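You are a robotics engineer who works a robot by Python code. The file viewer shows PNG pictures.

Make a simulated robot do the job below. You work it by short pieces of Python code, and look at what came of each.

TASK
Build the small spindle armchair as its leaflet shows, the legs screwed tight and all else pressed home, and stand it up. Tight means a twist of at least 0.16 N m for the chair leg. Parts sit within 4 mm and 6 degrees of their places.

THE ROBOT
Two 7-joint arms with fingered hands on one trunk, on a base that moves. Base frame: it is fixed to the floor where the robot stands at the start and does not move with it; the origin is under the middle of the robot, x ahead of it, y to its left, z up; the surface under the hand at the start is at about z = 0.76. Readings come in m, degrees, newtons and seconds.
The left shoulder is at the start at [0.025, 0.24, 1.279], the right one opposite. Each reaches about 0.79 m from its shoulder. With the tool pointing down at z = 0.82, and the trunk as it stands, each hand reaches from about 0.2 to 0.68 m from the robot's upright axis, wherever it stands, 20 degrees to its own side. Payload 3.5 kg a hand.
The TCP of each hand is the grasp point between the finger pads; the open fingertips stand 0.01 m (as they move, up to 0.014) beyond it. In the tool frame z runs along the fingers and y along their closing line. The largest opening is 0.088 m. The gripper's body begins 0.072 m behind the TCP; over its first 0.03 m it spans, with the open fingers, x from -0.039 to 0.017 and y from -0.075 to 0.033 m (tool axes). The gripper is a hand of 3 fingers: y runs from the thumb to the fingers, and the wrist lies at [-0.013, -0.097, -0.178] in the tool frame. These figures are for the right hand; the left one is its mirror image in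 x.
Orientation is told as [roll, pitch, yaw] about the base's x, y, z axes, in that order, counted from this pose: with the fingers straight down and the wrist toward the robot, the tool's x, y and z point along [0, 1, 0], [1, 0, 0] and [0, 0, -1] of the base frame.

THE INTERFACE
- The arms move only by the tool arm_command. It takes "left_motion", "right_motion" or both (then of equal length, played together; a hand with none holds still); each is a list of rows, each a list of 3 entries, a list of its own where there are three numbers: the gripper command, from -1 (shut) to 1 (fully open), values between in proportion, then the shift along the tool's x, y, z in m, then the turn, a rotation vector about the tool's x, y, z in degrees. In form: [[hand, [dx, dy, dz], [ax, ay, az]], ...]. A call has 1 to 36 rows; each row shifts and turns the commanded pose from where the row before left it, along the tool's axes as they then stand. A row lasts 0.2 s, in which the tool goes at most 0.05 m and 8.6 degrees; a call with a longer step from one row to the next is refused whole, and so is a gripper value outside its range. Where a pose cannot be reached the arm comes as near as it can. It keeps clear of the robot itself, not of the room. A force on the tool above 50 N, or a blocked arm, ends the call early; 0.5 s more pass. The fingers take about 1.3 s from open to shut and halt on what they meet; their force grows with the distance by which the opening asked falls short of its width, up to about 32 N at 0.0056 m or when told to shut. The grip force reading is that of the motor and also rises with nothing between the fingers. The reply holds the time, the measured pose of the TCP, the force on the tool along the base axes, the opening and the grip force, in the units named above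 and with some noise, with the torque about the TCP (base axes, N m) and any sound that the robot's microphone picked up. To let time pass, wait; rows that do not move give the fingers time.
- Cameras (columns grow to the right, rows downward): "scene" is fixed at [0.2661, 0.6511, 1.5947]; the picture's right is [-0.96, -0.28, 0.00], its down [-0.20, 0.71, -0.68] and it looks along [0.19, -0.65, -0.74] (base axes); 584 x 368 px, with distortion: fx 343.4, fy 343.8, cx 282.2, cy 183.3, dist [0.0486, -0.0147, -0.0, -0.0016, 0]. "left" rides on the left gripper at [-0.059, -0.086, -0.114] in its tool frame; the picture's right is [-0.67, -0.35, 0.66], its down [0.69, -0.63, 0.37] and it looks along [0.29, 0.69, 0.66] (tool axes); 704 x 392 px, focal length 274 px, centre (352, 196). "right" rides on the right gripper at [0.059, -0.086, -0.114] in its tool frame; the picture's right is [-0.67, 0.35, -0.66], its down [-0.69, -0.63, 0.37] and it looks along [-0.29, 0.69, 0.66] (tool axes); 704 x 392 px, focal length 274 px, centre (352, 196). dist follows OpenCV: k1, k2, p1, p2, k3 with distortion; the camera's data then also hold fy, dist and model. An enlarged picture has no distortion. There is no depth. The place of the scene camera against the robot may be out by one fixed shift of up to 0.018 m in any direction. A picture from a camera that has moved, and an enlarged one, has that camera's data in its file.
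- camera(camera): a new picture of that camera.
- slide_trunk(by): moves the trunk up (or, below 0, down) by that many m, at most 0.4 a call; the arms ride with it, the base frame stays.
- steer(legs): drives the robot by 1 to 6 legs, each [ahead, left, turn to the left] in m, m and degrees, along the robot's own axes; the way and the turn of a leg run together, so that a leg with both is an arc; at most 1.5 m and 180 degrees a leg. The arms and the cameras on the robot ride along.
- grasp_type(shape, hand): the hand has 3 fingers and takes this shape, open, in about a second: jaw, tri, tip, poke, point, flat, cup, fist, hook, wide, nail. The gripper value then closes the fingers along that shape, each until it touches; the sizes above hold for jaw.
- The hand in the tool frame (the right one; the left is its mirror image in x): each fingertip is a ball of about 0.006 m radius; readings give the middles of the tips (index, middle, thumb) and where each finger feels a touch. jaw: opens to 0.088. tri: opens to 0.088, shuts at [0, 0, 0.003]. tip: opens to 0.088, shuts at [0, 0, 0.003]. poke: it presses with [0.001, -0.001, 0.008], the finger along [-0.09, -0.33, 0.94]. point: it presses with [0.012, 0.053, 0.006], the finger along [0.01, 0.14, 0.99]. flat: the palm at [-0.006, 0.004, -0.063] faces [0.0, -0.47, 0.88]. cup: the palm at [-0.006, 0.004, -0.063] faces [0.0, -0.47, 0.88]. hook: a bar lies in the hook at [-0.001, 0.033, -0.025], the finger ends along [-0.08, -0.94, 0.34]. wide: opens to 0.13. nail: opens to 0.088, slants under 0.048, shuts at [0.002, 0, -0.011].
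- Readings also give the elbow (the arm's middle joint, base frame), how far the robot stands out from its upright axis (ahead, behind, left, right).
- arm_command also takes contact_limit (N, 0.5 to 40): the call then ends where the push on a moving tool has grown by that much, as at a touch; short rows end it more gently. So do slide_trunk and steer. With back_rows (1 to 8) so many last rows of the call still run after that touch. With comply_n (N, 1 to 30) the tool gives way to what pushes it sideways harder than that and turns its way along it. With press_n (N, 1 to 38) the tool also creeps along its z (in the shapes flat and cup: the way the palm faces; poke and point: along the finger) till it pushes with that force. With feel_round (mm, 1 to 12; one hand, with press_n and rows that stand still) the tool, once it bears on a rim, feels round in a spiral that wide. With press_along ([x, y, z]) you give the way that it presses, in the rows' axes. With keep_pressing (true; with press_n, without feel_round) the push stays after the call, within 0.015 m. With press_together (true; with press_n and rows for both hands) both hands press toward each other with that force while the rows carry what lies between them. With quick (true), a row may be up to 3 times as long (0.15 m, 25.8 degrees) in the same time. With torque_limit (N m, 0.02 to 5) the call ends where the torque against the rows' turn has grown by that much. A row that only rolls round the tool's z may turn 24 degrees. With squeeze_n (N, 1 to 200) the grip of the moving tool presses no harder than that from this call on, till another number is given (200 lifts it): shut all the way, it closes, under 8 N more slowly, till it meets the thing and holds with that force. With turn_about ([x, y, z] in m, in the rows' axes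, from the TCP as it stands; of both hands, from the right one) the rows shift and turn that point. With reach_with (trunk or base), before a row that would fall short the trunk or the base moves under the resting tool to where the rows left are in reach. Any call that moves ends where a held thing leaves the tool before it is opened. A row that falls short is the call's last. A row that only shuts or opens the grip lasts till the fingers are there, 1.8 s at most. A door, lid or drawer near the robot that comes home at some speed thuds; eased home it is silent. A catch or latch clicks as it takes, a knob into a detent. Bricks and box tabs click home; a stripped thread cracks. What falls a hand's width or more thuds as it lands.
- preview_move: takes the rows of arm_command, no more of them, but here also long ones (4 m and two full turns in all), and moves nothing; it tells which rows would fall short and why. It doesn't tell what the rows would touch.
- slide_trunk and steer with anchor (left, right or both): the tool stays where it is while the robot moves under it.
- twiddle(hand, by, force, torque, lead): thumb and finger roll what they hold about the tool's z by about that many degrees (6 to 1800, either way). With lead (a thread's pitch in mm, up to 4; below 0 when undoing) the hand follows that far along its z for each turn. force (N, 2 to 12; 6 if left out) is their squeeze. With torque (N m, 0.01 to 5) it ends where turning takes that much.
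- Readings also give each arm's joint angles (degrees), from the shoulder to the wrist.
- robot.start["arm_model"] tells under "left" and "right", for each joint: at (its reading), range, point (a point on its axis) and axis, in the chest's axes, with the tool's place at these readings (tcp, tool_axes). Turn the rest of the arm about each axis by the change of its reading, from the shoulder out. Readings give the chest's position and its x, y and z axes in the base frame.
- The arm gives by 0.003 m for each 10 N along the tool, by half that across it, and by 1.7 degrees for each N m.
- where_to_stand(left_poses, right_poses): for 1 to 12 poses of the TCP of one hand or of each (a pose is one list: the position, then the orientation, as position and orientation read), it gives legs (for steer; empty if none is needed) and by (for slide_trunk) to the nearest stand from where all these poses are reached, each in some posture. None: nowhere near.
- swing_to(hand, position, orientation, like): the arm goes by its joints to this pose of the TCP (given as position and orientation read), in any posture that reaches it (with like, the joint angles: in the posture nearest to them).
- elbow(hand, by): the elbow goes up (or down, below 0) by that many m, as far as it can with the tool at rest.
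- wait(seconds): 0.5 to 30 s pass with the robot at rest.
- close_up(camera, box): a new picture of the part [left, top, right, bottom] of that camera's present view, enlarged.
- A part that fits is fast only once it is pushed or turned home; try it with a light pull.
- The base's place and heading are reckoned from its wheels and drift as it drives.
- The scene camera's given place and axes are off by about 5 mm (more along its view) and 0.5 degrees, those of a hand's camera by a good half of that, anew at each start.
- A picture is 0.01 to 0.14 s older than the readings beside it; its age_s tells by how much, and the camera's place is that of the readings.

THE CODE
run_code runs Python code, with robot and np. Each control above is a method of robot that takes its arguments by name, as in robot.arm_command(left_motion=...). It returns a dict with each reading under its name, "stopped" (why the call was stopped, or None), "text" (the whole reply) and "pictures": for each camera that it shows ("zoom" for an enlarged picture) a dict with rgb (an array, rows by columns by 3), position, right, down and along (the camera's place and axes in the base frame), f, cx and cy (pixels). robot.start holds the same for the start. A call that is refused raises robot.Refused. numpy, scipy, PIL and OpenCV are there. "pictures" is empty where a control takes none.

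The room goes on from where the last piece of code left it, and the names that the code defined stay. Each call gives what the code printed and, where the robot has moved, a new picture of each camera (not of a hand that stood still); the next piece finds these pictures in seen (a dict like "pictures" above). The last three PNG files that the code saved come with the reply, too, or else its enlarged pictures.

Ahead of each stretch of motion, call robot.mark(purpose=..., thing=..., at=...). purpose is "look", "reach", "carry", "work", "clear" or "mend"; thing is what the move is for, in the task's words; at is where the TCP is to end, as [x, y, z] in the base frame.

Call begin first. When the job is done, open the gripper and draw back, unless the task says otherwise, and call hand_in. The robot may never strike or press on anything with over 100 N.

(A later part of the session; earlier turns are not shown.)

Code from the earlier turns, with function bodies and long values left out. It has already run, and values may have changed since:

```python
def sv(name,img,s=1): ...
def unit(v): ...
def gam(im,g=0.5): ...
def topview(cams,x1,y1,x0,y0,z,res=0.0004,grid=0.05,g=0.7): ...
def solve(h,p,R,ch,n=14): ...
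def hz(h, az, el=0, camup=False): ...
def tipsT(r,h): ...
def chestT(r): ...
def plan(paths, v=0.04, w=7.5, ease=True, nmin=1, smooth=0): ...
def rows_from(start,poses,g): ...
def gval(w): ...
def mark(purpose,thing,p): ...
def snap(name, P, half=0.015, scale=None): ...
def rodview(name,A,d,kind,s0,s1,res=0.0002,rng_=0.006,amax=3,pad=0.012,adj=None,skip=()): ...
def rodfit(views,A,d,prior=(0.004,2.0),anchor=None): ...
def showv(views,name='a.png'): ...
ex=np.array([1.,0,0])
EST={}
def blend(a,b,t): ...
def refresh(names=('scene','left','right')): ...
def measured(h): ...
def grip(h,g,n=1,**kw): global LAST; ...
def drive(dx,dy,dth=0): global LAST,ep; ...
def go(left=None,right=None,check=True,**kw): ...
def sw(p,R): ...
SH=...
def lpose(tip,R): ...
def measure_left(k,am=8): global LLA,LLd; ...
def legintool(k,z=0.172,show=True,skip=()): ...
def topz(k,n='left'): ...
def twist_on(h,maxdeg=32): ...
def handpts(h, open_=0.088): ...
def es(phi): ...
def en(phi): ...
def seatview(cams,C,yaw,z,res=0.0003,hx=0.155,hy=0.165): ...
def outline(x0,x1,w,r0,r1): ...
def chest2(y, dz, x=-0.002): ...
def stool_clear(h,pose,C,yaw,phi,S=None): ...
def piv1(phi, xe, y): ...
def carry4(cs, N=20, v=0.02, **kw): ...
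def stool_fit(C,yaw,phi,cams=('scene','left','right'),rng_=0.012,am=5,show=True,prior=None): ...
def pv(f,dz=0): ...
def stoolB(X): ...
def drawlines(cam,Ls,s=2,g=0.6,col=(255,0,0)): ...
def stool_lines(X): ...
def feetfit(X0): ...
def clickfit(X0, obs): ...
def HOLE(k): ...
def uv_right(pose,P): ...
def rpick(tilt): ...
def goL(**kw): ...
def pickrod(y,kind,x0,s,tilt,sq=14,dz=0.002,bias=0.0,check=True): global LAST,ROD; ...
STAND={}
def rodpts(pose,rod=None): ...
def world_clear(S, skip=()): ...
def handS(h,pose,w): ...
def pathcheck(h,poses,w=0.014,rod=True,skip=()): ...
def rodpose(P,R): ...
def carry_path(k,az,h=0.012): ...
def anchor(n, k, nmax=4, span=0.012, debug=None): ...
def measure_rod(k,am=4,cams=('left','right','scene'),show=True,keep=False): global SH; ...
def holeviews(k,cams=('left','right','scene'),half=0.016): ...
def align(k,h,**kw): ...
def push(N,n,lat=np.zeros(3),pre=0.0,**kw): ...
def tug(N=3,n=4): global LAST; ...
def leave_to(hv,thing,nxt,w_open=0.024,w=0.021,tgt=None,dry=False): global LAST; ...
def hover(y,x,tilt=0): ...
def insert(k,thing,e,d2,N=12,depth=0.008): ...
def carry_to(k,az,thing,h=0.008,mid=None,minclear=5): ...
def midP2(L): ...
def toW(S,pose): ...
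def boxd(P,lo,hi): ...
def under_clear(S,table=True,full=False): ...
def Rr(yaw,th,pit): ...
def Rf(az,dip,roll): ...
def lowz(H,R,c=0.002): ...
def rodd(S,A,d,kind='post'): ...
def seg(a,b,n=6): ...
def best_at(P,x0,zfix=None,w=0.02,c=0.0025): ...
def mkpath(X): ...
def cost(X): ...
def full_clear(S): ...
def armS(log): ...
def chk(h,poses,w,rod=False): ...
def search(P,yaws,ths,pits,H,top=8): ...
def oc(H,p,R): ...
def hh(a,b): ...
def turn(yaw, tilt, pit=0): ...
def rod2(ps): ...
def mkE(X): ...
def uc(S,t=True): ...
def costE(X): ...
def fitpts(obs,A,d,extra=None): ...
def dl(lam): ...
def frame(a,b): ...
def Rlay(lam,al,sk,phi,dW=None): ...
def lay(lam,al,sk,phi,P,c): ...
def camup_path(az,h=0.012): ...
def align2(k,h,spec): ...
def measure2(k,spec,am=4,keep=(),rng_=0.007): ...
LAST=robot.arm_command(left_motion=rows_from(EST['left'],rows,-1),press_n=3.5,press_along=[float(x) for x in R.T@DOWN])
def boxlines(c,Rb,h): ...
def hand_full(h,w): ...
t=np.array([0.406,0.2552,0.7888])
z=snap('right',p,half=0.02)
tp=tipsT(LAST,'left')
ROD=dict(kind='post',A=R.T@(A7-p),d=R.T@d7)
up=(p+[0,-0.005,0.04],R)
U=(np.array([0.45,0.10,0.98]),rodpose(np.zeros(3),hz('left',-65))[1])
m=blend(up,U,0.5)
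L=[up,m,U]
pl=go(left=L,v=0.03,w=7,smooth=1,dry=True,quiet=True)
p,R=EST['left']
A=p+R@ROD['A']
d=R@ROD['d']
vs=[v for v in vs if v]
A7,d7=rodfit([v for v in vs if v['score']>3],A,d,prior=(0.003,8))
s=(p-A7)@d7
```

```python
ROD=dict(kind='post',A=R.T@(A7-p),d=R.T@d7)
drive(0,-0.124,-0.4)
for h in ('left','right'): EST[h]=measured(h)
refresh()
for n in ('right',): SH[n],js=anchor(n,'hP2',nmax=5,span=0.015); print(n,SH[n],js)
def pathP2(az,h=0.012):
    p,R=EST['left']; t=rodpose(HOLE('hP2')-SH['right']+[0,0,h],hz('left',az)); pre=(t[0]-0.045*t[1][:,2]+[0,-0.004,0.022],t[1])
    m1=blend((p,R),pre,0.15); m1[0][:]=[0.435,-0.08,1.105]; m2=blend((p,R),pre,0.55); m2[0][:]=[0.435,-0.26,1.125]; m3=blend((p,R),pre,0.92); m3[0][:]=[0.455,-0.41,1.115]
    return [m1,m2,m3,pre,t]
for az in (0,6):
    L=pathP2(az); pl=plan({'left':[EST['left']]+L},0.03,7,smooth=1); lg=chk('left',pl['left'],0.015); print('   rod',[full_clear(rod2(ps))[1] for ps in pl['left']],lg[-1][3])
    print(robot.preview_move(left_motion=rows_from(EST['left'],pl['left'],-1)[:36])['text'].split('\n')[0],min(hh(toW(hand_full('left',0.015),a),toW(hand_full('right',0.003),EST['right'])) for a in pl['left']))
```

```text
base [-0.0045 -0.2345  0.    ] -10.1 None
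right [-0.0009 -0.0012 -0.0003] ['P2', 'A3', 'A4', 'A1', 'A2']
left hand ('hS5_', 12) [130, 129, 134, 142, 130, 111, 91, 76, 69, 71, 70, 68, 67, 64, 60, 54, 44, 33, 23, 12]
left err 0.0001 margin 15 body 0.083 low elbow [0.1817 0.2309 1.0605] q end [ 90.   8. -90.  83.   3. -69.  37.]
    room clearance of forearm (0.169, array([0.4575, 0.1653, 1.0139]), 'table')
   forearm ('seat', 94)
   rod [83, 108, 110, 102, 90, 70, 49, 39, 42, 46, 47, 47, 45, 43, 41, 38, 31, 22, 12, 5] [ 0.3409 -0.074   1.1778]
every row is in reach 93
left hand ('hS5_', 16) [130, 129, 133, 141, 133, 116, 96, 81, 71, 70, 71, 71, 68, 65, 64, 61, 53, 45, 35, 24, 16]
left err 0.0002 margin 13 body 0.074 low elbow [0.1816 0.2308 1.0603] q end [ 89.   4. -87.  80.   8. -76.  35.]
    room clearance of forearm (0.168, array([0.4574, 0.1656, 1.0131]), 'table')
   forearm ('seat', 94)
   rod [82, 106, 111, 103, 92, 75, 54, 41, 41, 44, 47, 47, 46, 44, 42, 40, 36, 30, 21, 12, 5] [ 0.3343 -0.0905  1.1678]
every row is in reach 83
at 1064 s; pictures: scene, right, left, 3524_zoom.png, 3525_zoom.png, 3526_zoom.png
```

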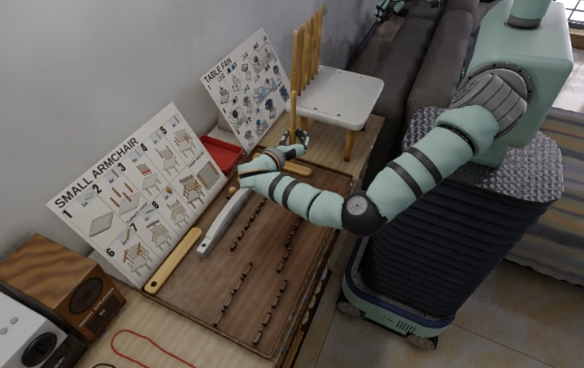

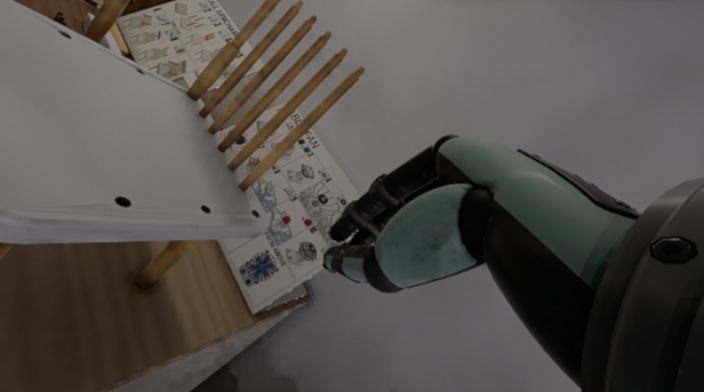

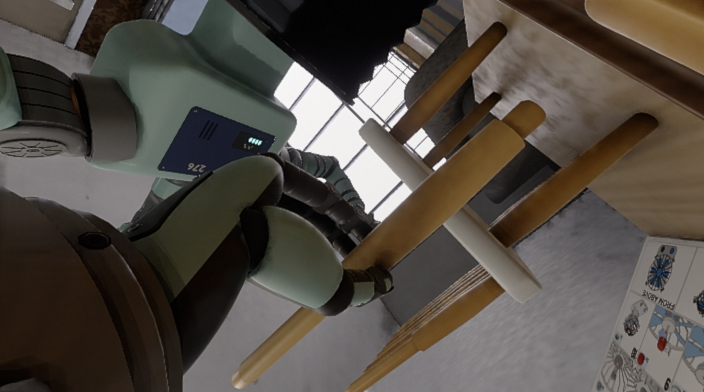

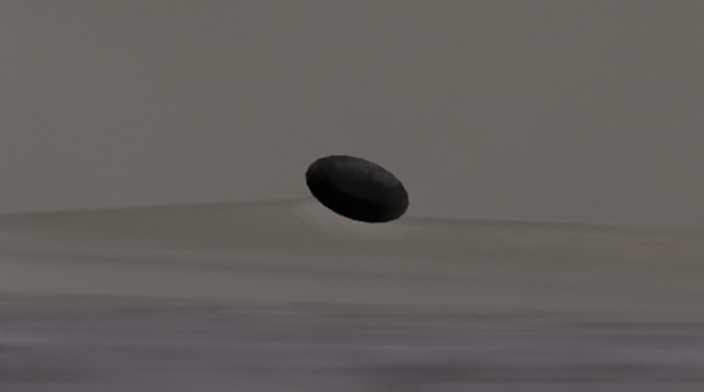

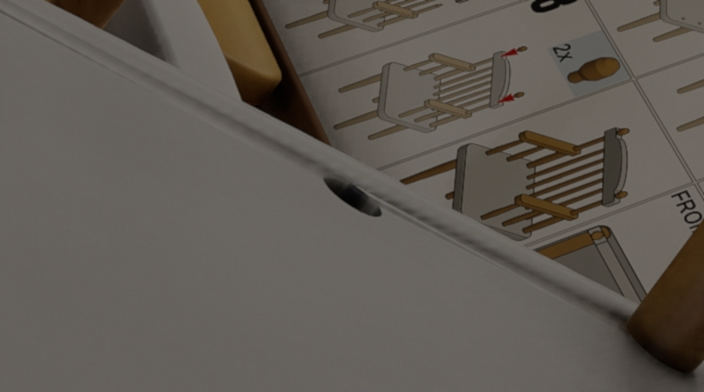

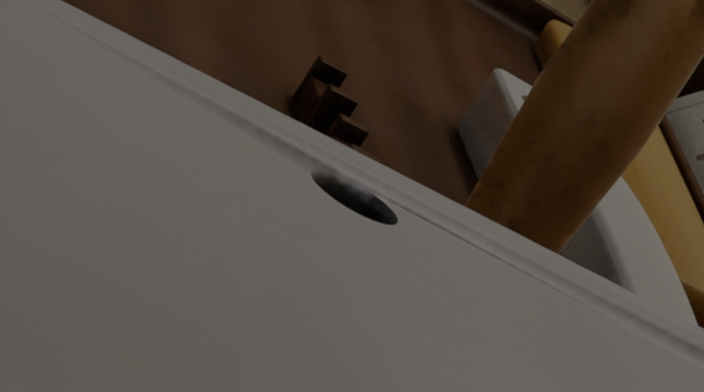

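```python
L=pathP2(2); mark('carry','second back post',L[-1][0])
goL(left=L,v=0.027,w=7,smooth=1,hold=1); assert not LAST['stopped']; print(LAST['left_fingertips'])
SPEC2={'left':(0.003,0.095,[]),'right':(0.003,0.22,[(0.085,0.135)])}
SH['left']=SH['right'].copy()
e,d2,ok=measure2('hP2',SPEC2,am=6,rng_=0.008); holeviews('hP2',('left','right'))
```

```text
t 1069.4 stopped: None | trunk [-0.283, 0.172]
  left T [ 0.5283 -0.4435  1.0823] rpy [ 91.1   1.6 -88.3] F [-0.  -0.5 -0.1] M [0.03 0.02 0.03] w 0.0142 grip 14.6 q [87, 7, -86, 84, 3, -71, 32]
     touch [[-0.0058, 0.0081, 0.0028], [0.01, 0.0065, 0.0021], [0.0001, -0.0128, 0.0023]]
   off target left [0.4 1.6 1.1] mm [ 0.1 -0.  -0.3] elbow [ 0.3381 -0.0719  1.1642]
[[-0.0051, 0.0096, 0.0033], [0.01, 0.0105, 0.0016], [0.0003, -0.017, 0.0028]]
 left:[ 0.5 -0.4  1.7]['P2'] right:[-0.7 -0.2 -0.4]['P2', 'A3', 'A4', 'A2']
   tilt [-1.6  0.9] end - hole mm [ 4.4  1.2 15.1] in hand [-0.1102  0.0022  0.003 ] [ 0.999  -0.0448 -0.0088] [('l', 7.2, 0.0), ('r', 7.4, -0.0)]
at 1069 s; pictures: scene, left, a.png, b.png
```

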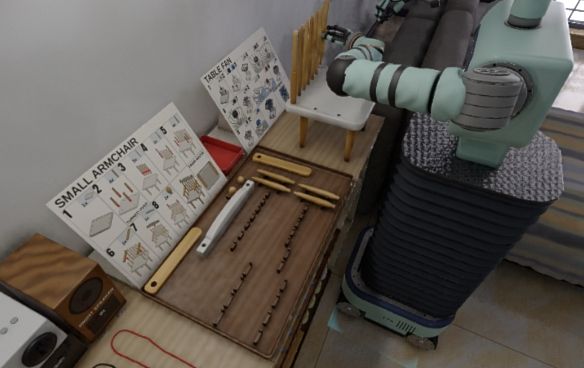

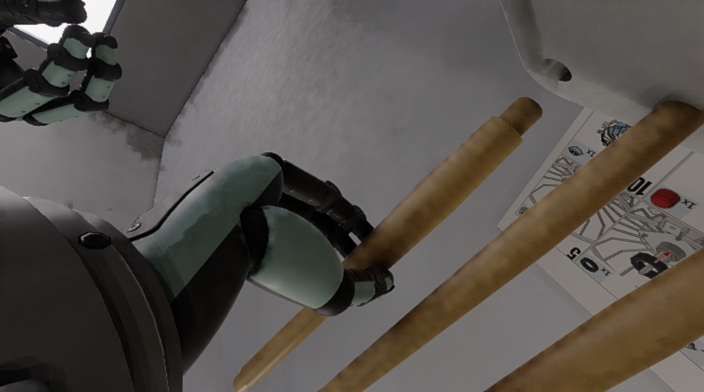

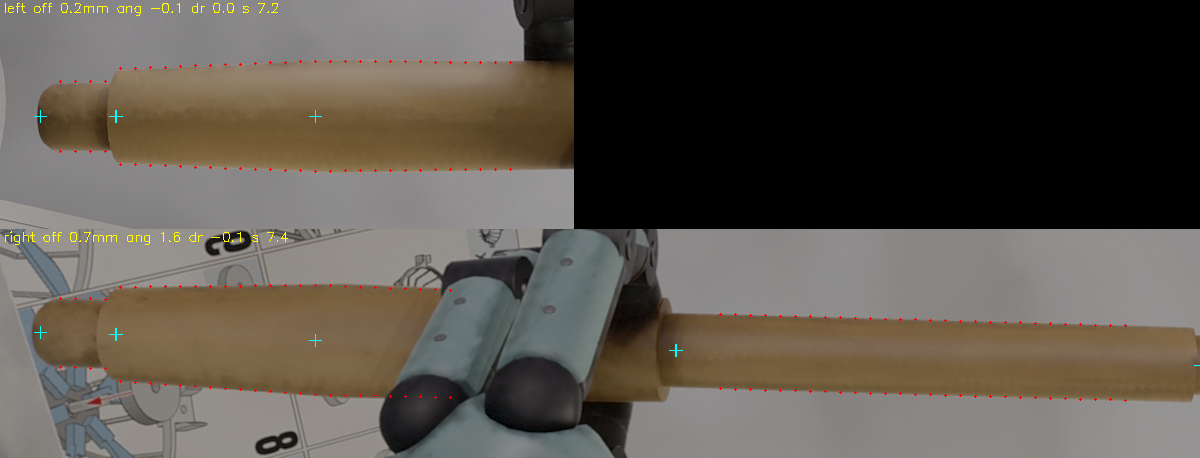

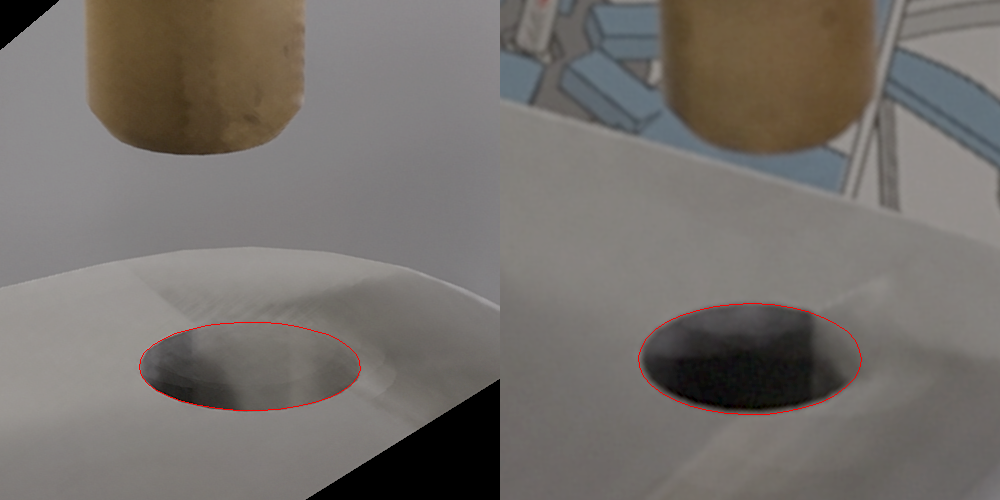

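```python
def align2(k,h,spec,keep=('right',),bias=np.zeros(3)):
    t=rodpose(HOLE(k)-SH['left']+[0,0,h]+bias,EST['left'][1]); go(left=[t],v=0.006,w=2,hold=1,quiet=True); EST['left']=measured('left'); r=measure2(k,spec,am=3,keep=keep); holeviews(k,tuple(spec)); return r
e,d2,ok=align2('hP2',0.0045,SPEC2); print(LAST['left_touch'])
```

```text
left:[ 0.2 -0.6  1.5]['P2']
   tilt [-0.   0.1] end - hole mm [-0.8 -0.2  4. ] in hand [-0.1102  0.0023  0.0032] [ 0.9989 -0.0455 -0.0111] [('l', 7.5, 0.0), ('r', 7.2, -0.0)]
[[-0.0057, 0.0071, 0.0028], [0.0096, 0.0068, 0.002], [0.0009, -0.0132, 0.0014]]
at 1070 s; pictures: scene, left, a.png, b.png
```

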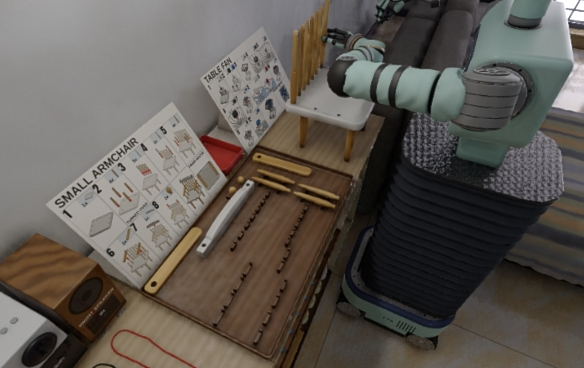

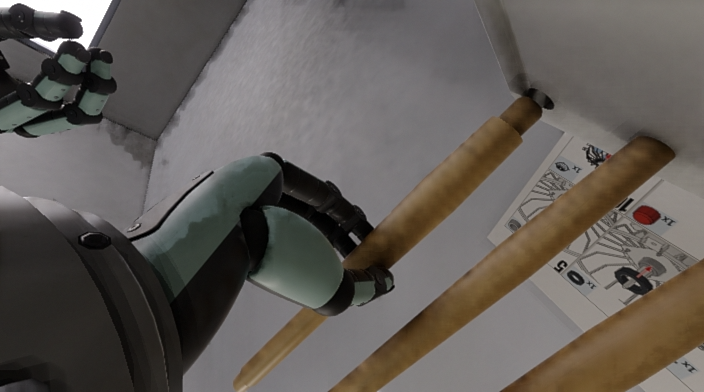

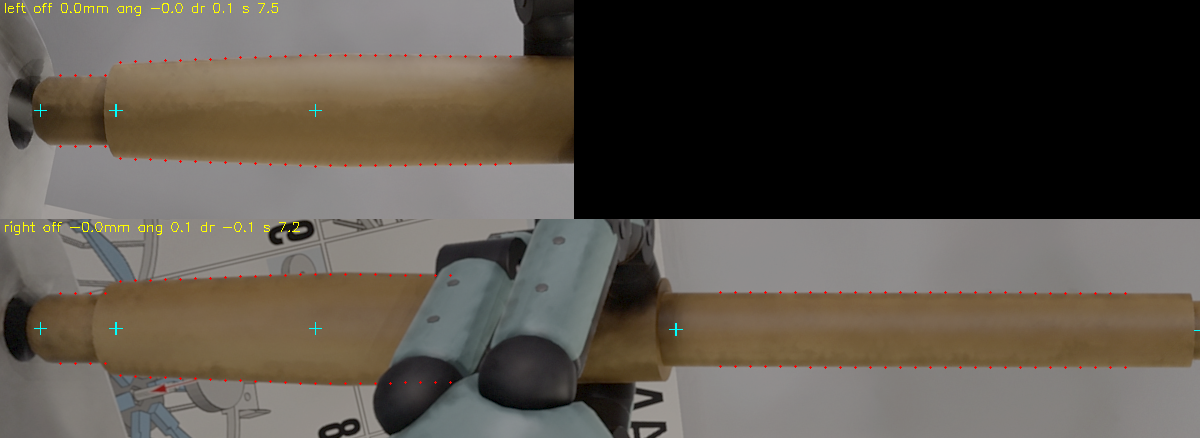

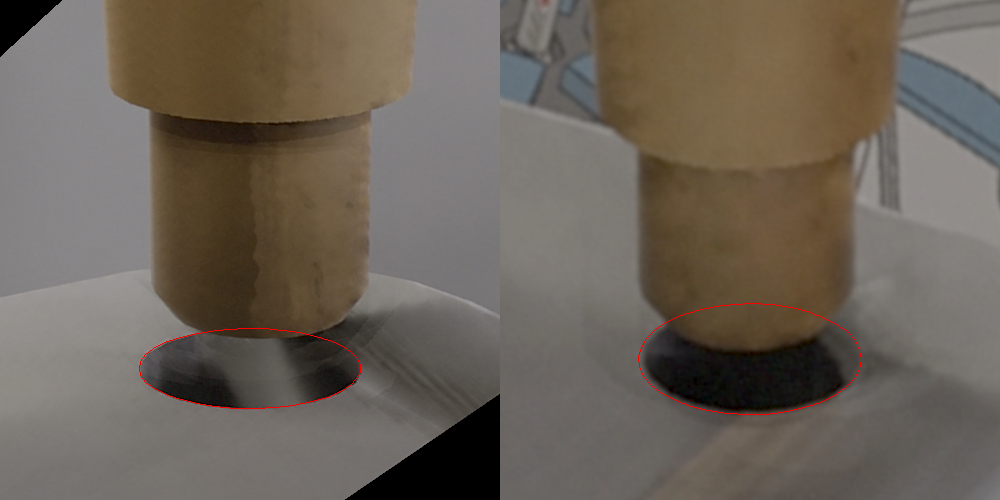

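```python
def seat_it(k,thing,e,N=11,cams=('left','right')):
    p,R=EST['left']; t=p-e*[1,1,0]*0.8; mark('work',thing,t-[0,0,e[2]+0.014])
    go(left=[(t-[0,0,0.002],R),(t-[0,0,e[2]+0.007],R)],v=0.0025,contact_limit=3.5,quiet=True); heard=LAST.get('heard')
    if LAST['stopped']: EST['left']=measured('left'); refresh(); holeviews(k,cams); raise RuntimeError('met something')
    for i in range(2):
        push(N+3*i,7)
        if LAST.get('heard'): break
    refresh(cams); holeviews(k,cams)
    assert 'snap' in str(LAST.get('heard'))+str(heard)
    STAND[k]=ROD['kind']
seat_it('hP2','second back post',e)
```

```text
t 1073.8 stopped: None | trunk [-0.283, 0.172]
  left T [ 0.5262 -0.4455  1.0497] rpy [ 89.6   2.4 -88.2] F [ 3.  -0.4  8.9] mean [ 0.95 -0.72  4.83] M [-0.02 -0.03  0.01] w 0.0141 grip 14.9 q [84, 5, -88, 81, 1, -70, 33]
     touch [[-0.0048, 0.0079, 0.0028], [0.0098, 0.0064, 0.0017], [0.0015, -0.0135, 0.0018]]
  + heard snap
     went mm [ -0.3   0.5 -11. ] tips [[-0.0048, 0.0099, 0.0034], [0.01, 0.0105, 0.0016], [0.001, -0.0169, 0.0019]] ['heard: snap']
at 1074 s; pictures: scene, left, b.png
```

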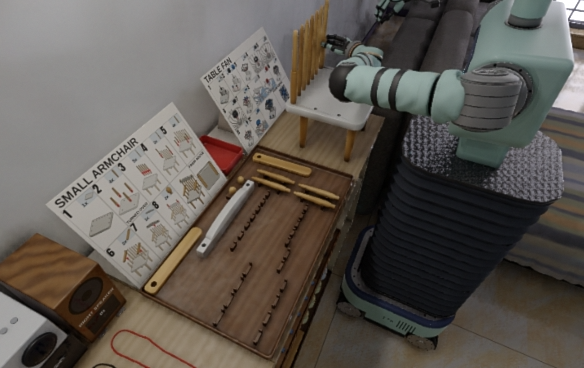

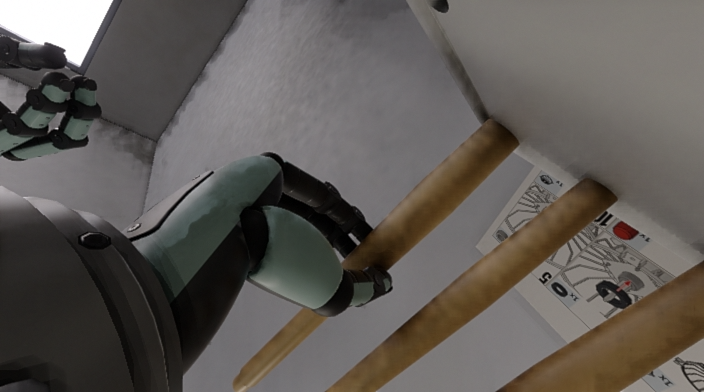

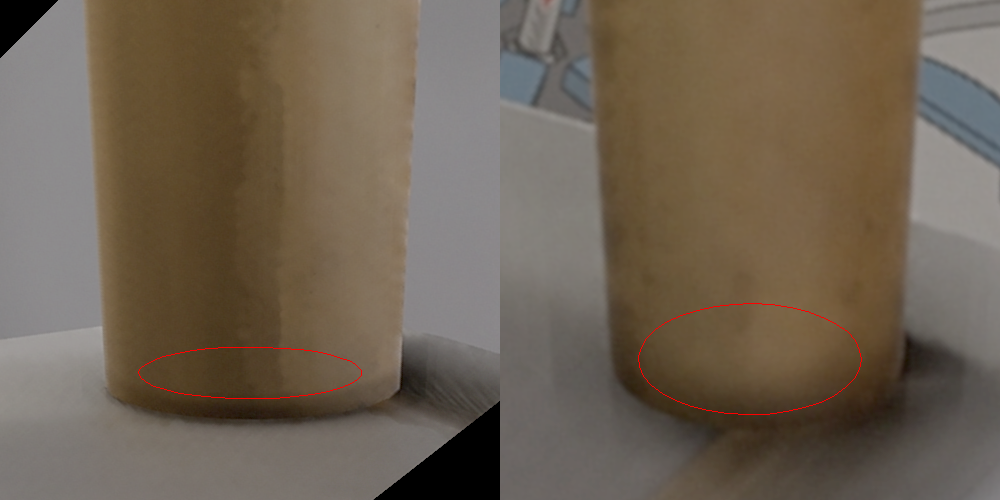

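```python
refresh(('scene',))
z1=snap('scene',np.array([0.36,-0.01,0.785]),half=0.03); z2=snap('scene',np.array([0.51,-0.01,0.785]),half=0.03); z3=snap('scene',np.array([0.46,-0.04,0.785]),half=0.13)
sv('a.png',np.rot90(topview([z1,z2,z3],0.64,0.06,0.27,-0.13,0.788,res=0.00022,g=0.55,grid=0.01)))
vs=[rodview('scene',np.array([x0,y,0.788]),ex,'short',0.003,0.135,rng_=0.004,amax=1.5) for x0 in (0.291,0.441) for y in (0.010,-0.027)]
sv('b.png',np.vstack([v['img'] for v in vs])); print([(round(v['a']*1000,1),round(np.degrees(v['b']),1)) for v in vs])
```

```text
[(np.float64(0.3), np.float64(0.0)), (np.float64(0.4), np.float64(0.0)), (np.float64(0.1), np.float64(0.0)), (np.float64(0.1), np.float64(0.0))]
at 1074 s; pictures: a.png, b.png
```

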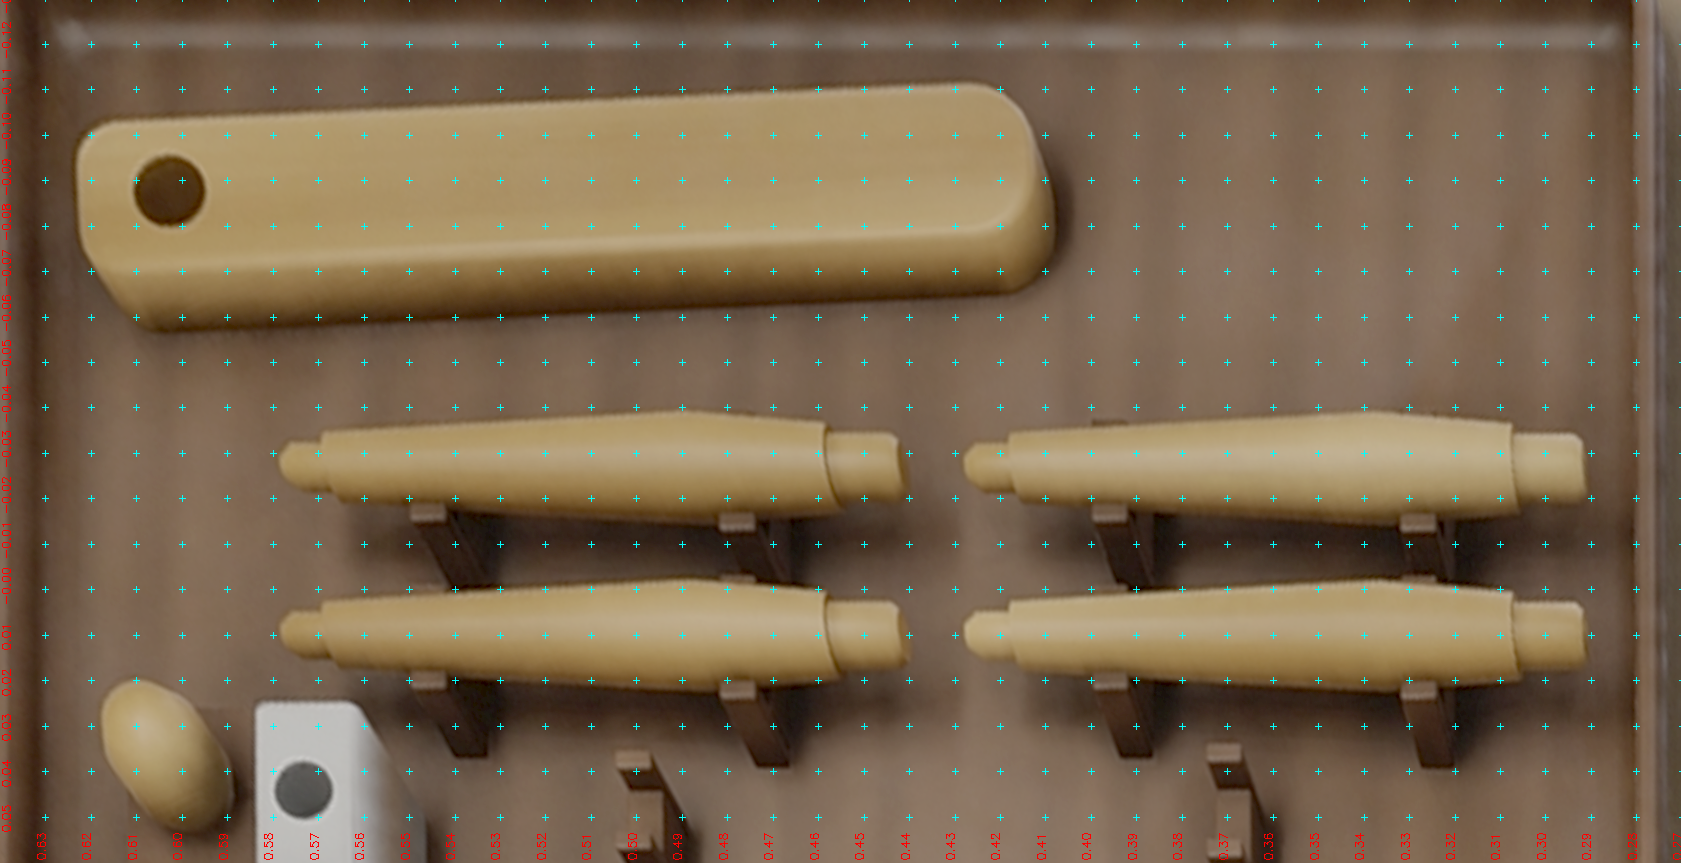

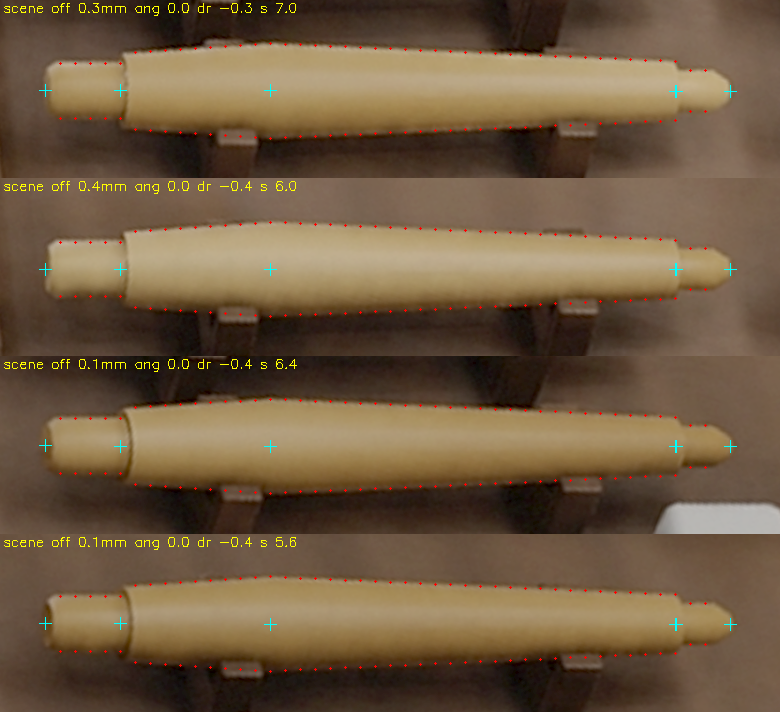

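```python
def hovS(x0,y,s,tilt,pit,up=0.03):
    R=Rr(0,tilt,pit); return (np.array([x0+s,y,0.7875])-R[:,2]*up,R)
def leave_path(hv):
    p,R=EST['left']; a=(p-0.045*unit(R[:,2]*[1,1,0])+[0,0,0.012],R); m=blend(a,hv,0.3); m[0][:]=[min(a[0][0],0.44),max(a[0][1]+0.1,-0.27),max(a[0][2]+0.03,1.09)]
    if a[0][1]>-0.25: m[0][:]=[0.5*(a[0][0]+hv[0][0]),-0.08,a[0][2]]
    m1=blend(a,hv,0.65); m1[0][:]=[0.5*(m[0][0]+hv[0][0]),-0.06 if a[0][1]<-0.25 else -0.03,1.03 if a[0][1]<-0.25 else 0.96]; m2=blend(a,hv,0.93); m2[0][:]=hv[0]+[0,-0.005,0.07]
    return [a,m,m1,m2,hv]
def dryL(L,w,rod=False,skip0=1,v=0.04,wv=8):
    pl=plan({'left':[EST['left']]+L},v,wv,smooth=1); lg=chk('left',pl['left'][skip0:],w)
    if rod: print('   rod',[full_clear(rodpts(ps))[1] for ps in pl['left']])
    print('  ',robot.preview_move(left_motion=rows_from(EST['left'],pl['left'],-1)[:36])['text'].split('\n')[0],len(pl['left']),'hands',min(hh(toW(hand_full('left',w),a),toW(hand_full('right',0.003),EST['right'])) for a in pl['left']))
    return lg
hv=hovS(0.291,0.0115,0.080,4,13); LV=leave_path(hv); lg=dryL(LV,0.024,skip0=0)
keepROD=ROD; al=np.radians(13); dd=np.array([np.cos(al),0,-np.sin(al)]); ROD=dict(kind='short',A=np.array([0,-0.0015,0.003])-0.08*dd,d=dd)
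print(hv[1]@dd)
for k,azs in (('hA3',(-30,-15)),('hA4',(-35,-20))):
    for az in azs:
        t=rodpose(HOLE(k)+[0,0,-0.015],hz('left',az)); so=solve('left',t[0],t[1],chestT(LAST),n=10)
        print(k,az,t[0],full_clear(toW(hand_full('left',0.02),t)),[(np.round(s[1]),round(s[2],3)) for s in so[:2]])
ROD=keepROD
```

```text
left hand ('shorts', 6) [11, 26, 43, 51, 58, 65, 70, 74, 78, 84, 89, 101, 106, 110, 121, 95, 59, 27, 6]
left err 0.0001 margin 8 body 0.083 low elbow [ 0.3393 -0.0562  1.1401] q end [ 55.  67. -82.  88. 149. -61. -66.]
    room clearance of forearm (0.135, array([0.43  , 0.1221, 0.98  ]), 'table')
   forearm ('seat', 75)
   every row is in reach 19 hands 105
[ 1.  0. -0.]
hA3 -30 [ 0.4492 -0.444   1.0245] ('seat', 13) [(array([ 84.,  21., -90.,  98., -13., -32.,  31.]), np.float64(0.115)), (array([ 42.,   2., -46.,  97.,  43., -42., -72.]), np.float64(0.075))]
hA3 -15 [ 0.4492 -0.4449  1.0245] ('seat', 13) [(array([ 88.,  14., -94.,  99.,   3., -59.,  40.]), np.float64(0.098)), (array([ 59.,   9., -67.,  99.,   6., -52.,  -6.]), np.float64(0.093))]
hA4 -35 [ 0.3712 -0.444   1.0245] ('seat', 13) [(array([ 85.,  21., -94., 110., -11., -42.,  33.]), np.float64(0.114)), (array([ 82.,  21., -91., 110.,  -9., -41.,  27.]), np.float64(0.116))]
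hA4 -20 [ 0.3712 -0.4449  1.0245] ('seat', 15) [(array([ 88.,  13., -96., 111.,   5., -70.,  42.]), np.float64(0.096)), (array([ 54.,   9., -71., 111.,   6., -59.,  -7.]), np.float64(0.092))]
at 1074 s; pictures: scene
```

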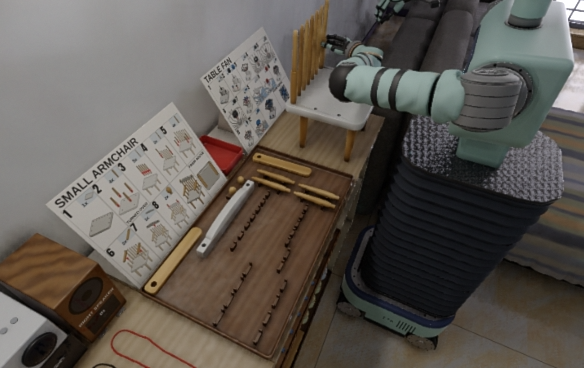

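```python
def leave2(LV,thing,nxt,w_open,w):
    mark('clear',thing,LV[0][0]); grip('left',gval(w_open),n=1)
    mark('reach',nxt,LV[-1][0]+LV[-1][1][:,2]*0.027); goL(left=LV,gl=lambda t:gval(w_open if t<0.3 else w),smooth=1,v=0.04,w=8,hold=1); assert not LAST['stopped'] and np.linalg.norm(EST['left'][0]-LV[-1][0])<0.01
def look_short(x0,y,s,sk=(0.06,0.115)):
    refresh(('left','right')); A=np.array([x0,y,0.7872]); p,R=EST['left']
    vs=[rodview('left',A,ex,'short',0.003,0.135,rng_=0.005,amax=1.2,skip=[sk]),rodview('right',A,ex,'short',0.003,0.135,rng_=0.006,amax=1.2)]
    vs=[v for v in vs if v]; showv(vs); v=vs[0]; dy=v['a']/v['n'][1]
    print([(v['name'],round(v['a']*1000,1),round(v['score'],1),np.round(v['n'],2)) for v in vs],'dy',round(dy*1000,1)); return dy,vs
leave2(LV,'second back post','short spindle',0.024,0.019)
dy,vs=look_short(0.291,0.010,0.08,(0.075,0.135))
```

```text
t 1076.2 stopped: None | trunk [-0.284, 0.171]
  left T [ 0.5272 -0.4463  1.0496] rpy [ 89.6   2.4 -88.2] F [-0.3  0.  -0.1] mean [-0.17 -0.02  0.69] M [0.01 0.02 0.  ] w 0.0233 grip 0.1 q [84, 5, -88, 81, 1, -69, 33]
     touch [None, None, [-0.0003, -0.0135, 0.0025]]
     tips [[-0.005, 0.0163, 0.0028], [0.0103, 0.0181, 0.0028], [0.0003, -0.0207, 0.0035]]
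t 1081.0 stopped: None | trunk [-0.284, 0.171]
  left T [0.3768 0.0124 0.8136] rpy [-13.2  -4.  -89.9] F [-0.6 -0.3 -0.4] M [ 0.   -0.01  0.01] w 0.0188 grip 0.0 q [53, 66, -80, 89, 146, -62, -64]
   off target left [-1.3 -0.8 -2.7] mm [0.  0.2 0.1] elbow [0.2188 0.2435 1.1376]
[('left', np.float64(1.5), np.float64(7.8), array([ 0.  ,  0.85, -0.53])), ('right', np.float64(-3.5), np.float64(0.2), array([-0.  ,  0.5 ,  0.86]))] dy 1.8
at 1081 s; pictures: scene, left, a.png
```

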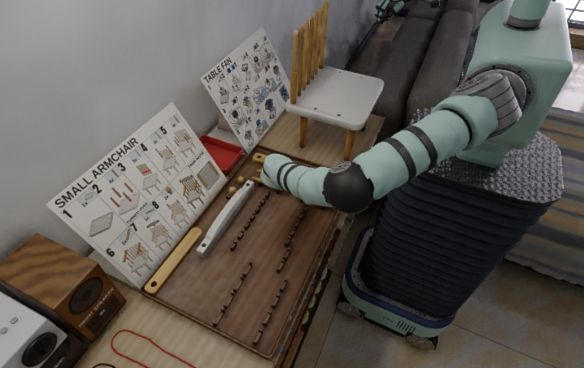

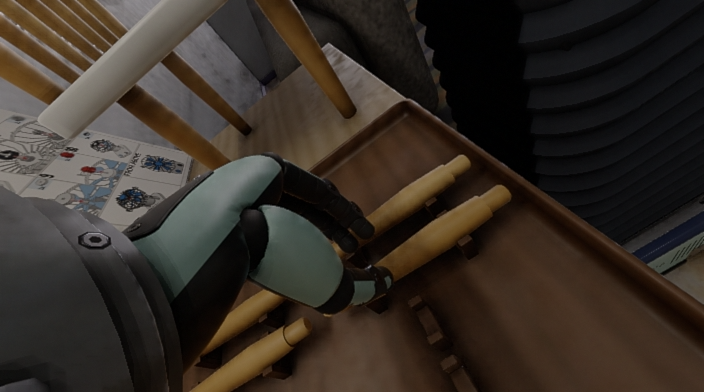

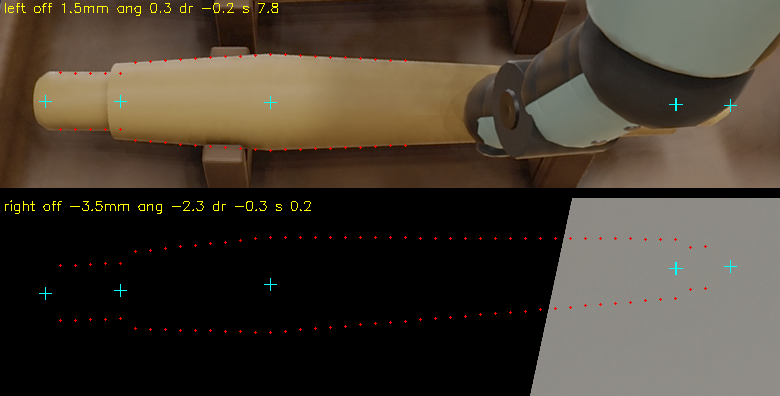

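```python
ZAX=0.786
def pick_short(x0,y,s,tilt,pit,vs,sq=14,dz=0.0025):
    global ROD
    v=vs[0]; dy=(v['a']-v['n'][2]*(ZAX-0.7872))/v['n'][1]; R=Rr(0,tilt,pit); g=np.array([0,-0.0012,dz]); P=np.array([x0+s,y+dy,ZAX]); t=P-R@g
    go(left=[(t-R[:,2]*0.016,R)],v=0.012,quiet=True); go(left=[(t,R)],v=0.007,contact_limit=3,hold=1,quiet=True); assert not LAST['stopped']
    EST['left']=measured('left'); p,R=EST['left']; er=R.T@(P-p)-g; print('off',np.round(er*1000,1))
    if abs(er[2])>0.0012 or abs(er[1])>0.002: go(left=[(p+0.7*R@(er*[0,1,1]),R)],v=0.003,quiet=True); EST['left']=measured('left'); p,R=EST['left']; print('off',np.round((R.T@(P-p)-g)*1000,1))
    grip('left',-1,n=2,squeeze_n=sq); EST['left']=measured('left'); p,R=EST['left']
    A=np.array([x0,y+dy,ZAX]); refresh(('left',)); v=rodview('left',A,ex,'short',0.003,s-0.018,rng_=0.005,amax=6); showv([v]); print(round(v['a']*1000,1),round(np.degrees(v['b']),1))
    ROD=dict(kind='short',A=R.T@(A-p),d=R.T@ex); print(ROD); assert all(LAST['left_touch'])
pick_short(0.2895,0.010,0.080,4,13,vs)
```

```text
t 1083.0 stopped: stopped in row 5 (left hand): the force on the tool changed by as much as was asked; the commanded pose now lies on the row's line, as far along as the tool got | trunk [-0.282, 0.172]
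  left T [0.3712 0.0118 0.7924] rpy [-13.1  -4.1 -89.8] F [-0.7  0.2  0.7] M [-0.05 -0.05  0.01] w 0.0189 grip 0.0 q [51, 64, -79, 87, 145, -60, -65]
     touch [None, [0.0098, 0.0307, -0.0002], None]
  + stopped in row 5 (left hand) the force on the tool changed by as much as was asked; the commanded pose now lies on the row's line, as far along as the tool got
   off target left [0.9 1.4 4.5] mm [-0.   0.1  0.2] elbow [0.2207 0.2357 1.1241]
Traceback (most recent call last):
  File "code275", line 11, in <module>
    pick_short(0.2895,0.010,0.080,4,13,vs)
    ~~~~~~~~~~^^^^^^^^^^^^^^^^^^^^^^^^^^^^
  File "code275", line 5, in pick_short
    go(left=[(t-R[:,2]*0.016,R)],v=0.012,quiet=True); go(left=[(t,R)],v=0.007,contact_limit=3,hold=1,quiet=True); assert not LAST['stopped']
                                                                                                                         ^^^^^^^^^^^^^^^^^^^
AssertionError
at 1083 s; pictures: scene, left
```

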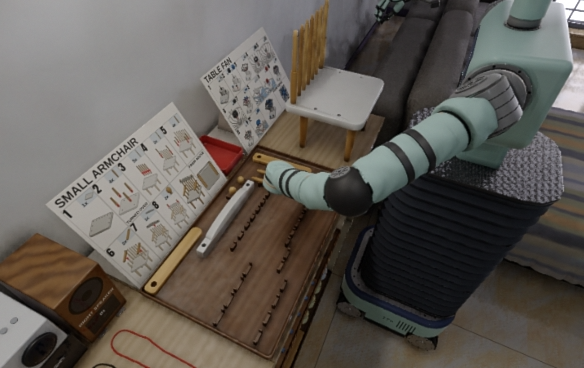

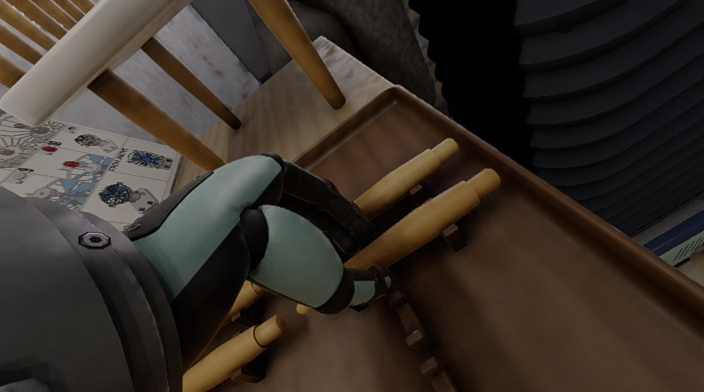

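```python
def close_short(P,x0,s,g,sq=14):
    global ROD
    EST['left']=measured('left'); p,R=EST['left']; er=R.T@(P-p)-g; print('off',np.round(er*1000,1),LAST.get('left_touch'))
    assert abs(er[2])<0.0025
    if abs(er[2])>0.0012 or abs(er[1])>0.002: go(left=[(p+0.7*R@(er*[0,1,1]),R)],v=0.003,quiet=True,contact_limit=2.5); EST['left']=measured('left'); p,R=EST['left']; print('off',np.round((R.T@(P-p)-g)*1000,1))
    grip('left',-1,n=2,squeeze_n=sq); EST['left']=measured('left'); p,R=EST['left']
    A=P-s*ex; refresh(('left',)); v=rodview('left',A,ex,'short',0.003,s-0.018,rng_=0.005,amax=6); showv([v]); print(round(v['a']*1000,1),round(np.degrees(v['b']),1))
    ROD=dict(kind='short',A=R.T@(A-p),d=R.T@ex); print(ROD); assert all(LAST['left_touch'])
EST['left']=measured('left'); p,R0_=EST['left']
P=np.array([0.2895+0.080,0.0110,ZAX]); R=Rr(0,9,13); g=np.array([0,-0.0008,0.0025]); t=P-R@g
go(left=[(t+[0,0.0003,0.0035],R)],gl=gval(0.0148),v=0.003,w=2,hold=1,quiet=True)
go(left=[(t,R)],v=0.002,contact_limit=2.5,hold=1)
refresh(('left',)); z=snap('left',P,half=0.03); sv('b.png',gam(z['rgb'],0.55))
EST['left']=measured('left'); p,R=EST['left']; print(np.round((R.T@(P-p)-g)*1000,1))
```

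```text
t 1085.3 stopped: None | trunk [-0.282, 0.172]
  left T [0.3703 0.011  0.7884] rpy [-12.8  -8.9 -89.8] F [0.8 2.7 0.9] M [ 0.02 -0.01  0.02] w 0.0147 grip 0.2 q [46, 63, -74, 84, 149, -64, -70]
     touch [None, [0.0092, 0.0301, 0.0003], [-0.0008, -0.0091, 0.003]]
   off target left [0.  0.3 0.8] mm [ 0.1 -0.1  0.2] elbow [0.2068 0.2386 1.1042]
[0.1 0.2 0.9]
at 1085 s; pictures: scene, left, b.png
```

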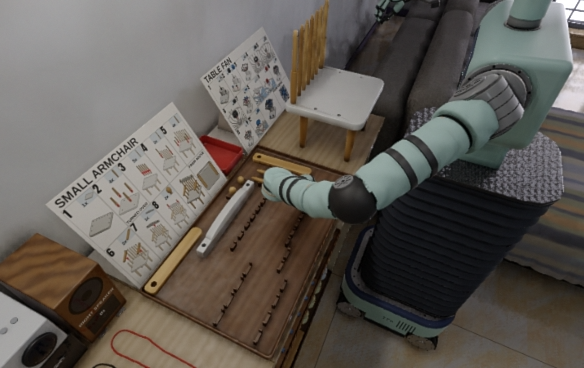

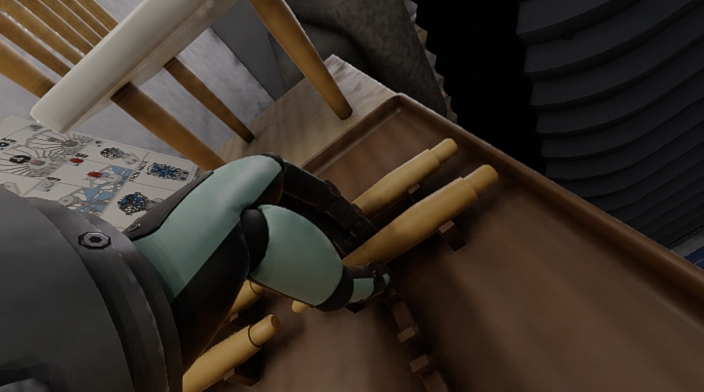

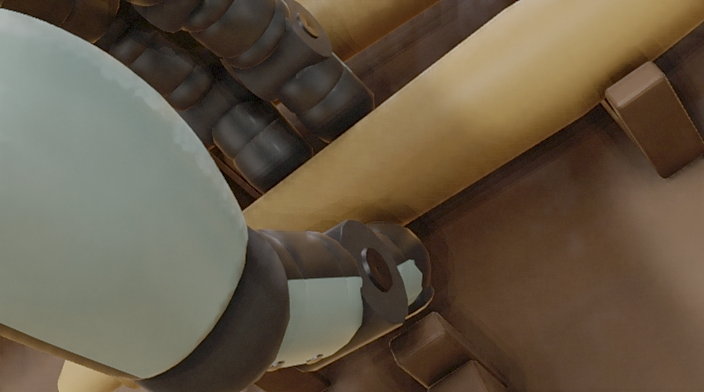

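```python
p,R=EST['left']
go(left=[(p+[0,0.0003,-0.0012],R)],gl=gval(0.0112),v=0.002,hold=1,quiet=True); EST['left']=measured('left')
close_short(P,0.2895,0.080,g)
```

```text
off [-1.2  0.1 -0.1] [[-0.0046, 0.0072, 0.0025], [0.0087, 0.0065, 0.0015], [0.0005, -0.0088, 0.0019]]
t 1086.7 stopped: None | trunk [-0.282, 0.172]
  left T [0.3725 0.0113 0.7879] rpy [-12.9  -8.8 -89.7] F [0.4 2.5 0.6] mean [0.34 2.69 0.63] M [-0.02  0.04  0.03] w 0.0129 grip 13.6 q [46, 63, -73, 83, 149, -64, -70]
     touch [[-0.0057, 0.0073, 0.0024], [0.0096, 0.0058, 0.0027], [0.0, -0.0088, 0.0022]]
     tips [[-0.0062, 0.0097, 0.0027], [0.0093, 0.0105, 0.0021], [0.0006, -0.0124, 0.0029]]
-1.4 0.3
{'kind': 'short', 'A': array([-0.0795, -0.0009,  0.0201]), 'd': array([ 0.9749,  0.0046, -0.2228])}
at 1087 s; pictures: scene, a.png
```

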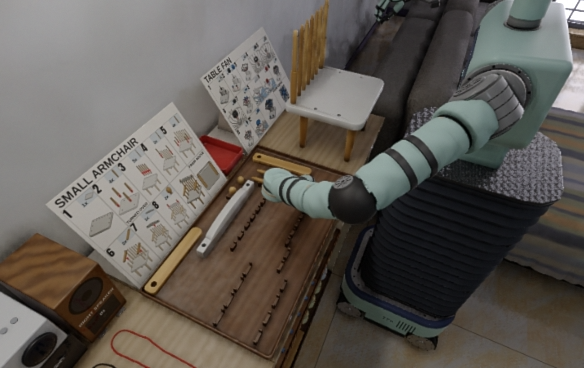

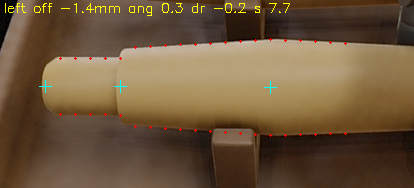

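```python
def carryS(k,az,h=0.012):
    p,R=EST['left']; F=np.array(toT_F()) if False else None
    t=rodpose(HOLE(k)-SH['left']+[0,0,h],hz('left',az)); pre=(t[0]-0.03*unit(t[1][:,2]*[1,1,0])+[0,0,0.025],t[1])
    up=(p+[0,0.002,0.035],R); U=(np.array([0.5*(p[0]+pre[0][0])+0.01,-0.07,1.05]),rodpose(np.zeros(3),hz('left',min(az,-55)))[1]); m=blend(up,U,0.55); m[0][2]=0.93; m[0][1]=p[1]-0.02
    L=[up,m,U]
    if k in ('hA3','hA4'): m2=blend(U,pre,0.6); m2[0][0]=min(m2[0][0],0.415); m2[0][2]=pre[0][2]+0.008; L.append(m2)
    return L+[pre,t]
L=carryS('hA3',-20); lg=dryL(L,0.012,rod=True,v=0.03,wv=7)
p,R=EST['left']; mark('carry','short spindle',L[-1][0])
goL(left=[(p+[0,0.001,0.003],R)]+L[:3],v=0.03,w=7,smooth=1,hold=1); print(LAST['left_fingertips'])
refresh(); p,R=EST['left']; A=p+R@ROD['A']; d=R@ROD['d']
vs=[rodview('left',A,d,'short',0.003,0.135,rng_=0.008,amax=9,skip=[(0.065,0.135)]),rodview('right',A,d,'short',0.003,0.135,rng_=0.008,amax=9,skip=[(0.06,0.1)]),rodview('scene',A,d,'short',0.003,0.135,rng_=0.008,amax=9,skip=[(0.06,0.09)])]
vs=[v for v in vs if v]; showv(vs); A7,d7=rodfit([v for v in vs if v['score']>3],A,d,prior=(0.003,8)); s=(p-A7)@d7; print([v['score'] for v in vs],'s',s,'in hand',R.T@(A7+s*d7-p),R.T@d7)
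```

```text
left hand ('shorts', 16) [16, 31, 44, 58, 71, 85, 99, 113, 130, 133, 127, 124, 121, 120, 115, 104, 94, 92, 90, 92, 91, 82, 72, 69, 67, 66, 60, 49, 39]
left err 0.0001 margin 3 body 0.074 low elbow [ 0.2451 -0.03    0.9847] q end [ 47.   1. -51. 100.  21. -49. -42.]
    room clearance of forearm (0.135, array([0.4198, 0.135 , 0.98  ]), 'table')
   forearm ('seat', 42)
   rod [-4, 13, 22, 28, 33, 38, 44, 51, 59, 70, 83, 98, 113, 118, 108, 91, 67, 40, 21, 23, 27, 32, 35, 36, 35, 33, 31, 26, 15, 5]
   every row is in reach 30 hands 105
t 1090.7 stopped: None | trunk [-0.282, 0.172]
  left T [ 0.407  -0.07    1.0484] rpy [  77.    -0.4 -145.5] F [ 0.2 -0.5 -0.3] M [0.01 0.02 0.01] w 0.0124 grip 14.0 q [20, 56, -13, 110, 155, -78, -130]
     touch [[-0.0057, 0.0073, 0.0033], [0.0087, 0.0072, 0.0017], [-0.0001, -0.0084, 0.0018]]
   off target left [-0.6 -0.4 -1.2] mm [ 0.1  0.2 -0.5] elbow [0.1325 0.2474 1.0454]
[[-0.0059, 0.0112, 0.003], [0.0099, 0.0107, 0.0031], [0.0006, -0.012, 0.0028]]
[np.float64(7.776870250701904), np.float64(4.434698104858398)] s 0.08200110693606914 in hand [0.0003 0.0003 0.0012] [ 0.973   0.0415 -0.2269]
at 1091 s; pictures: scene, left, a.png
```

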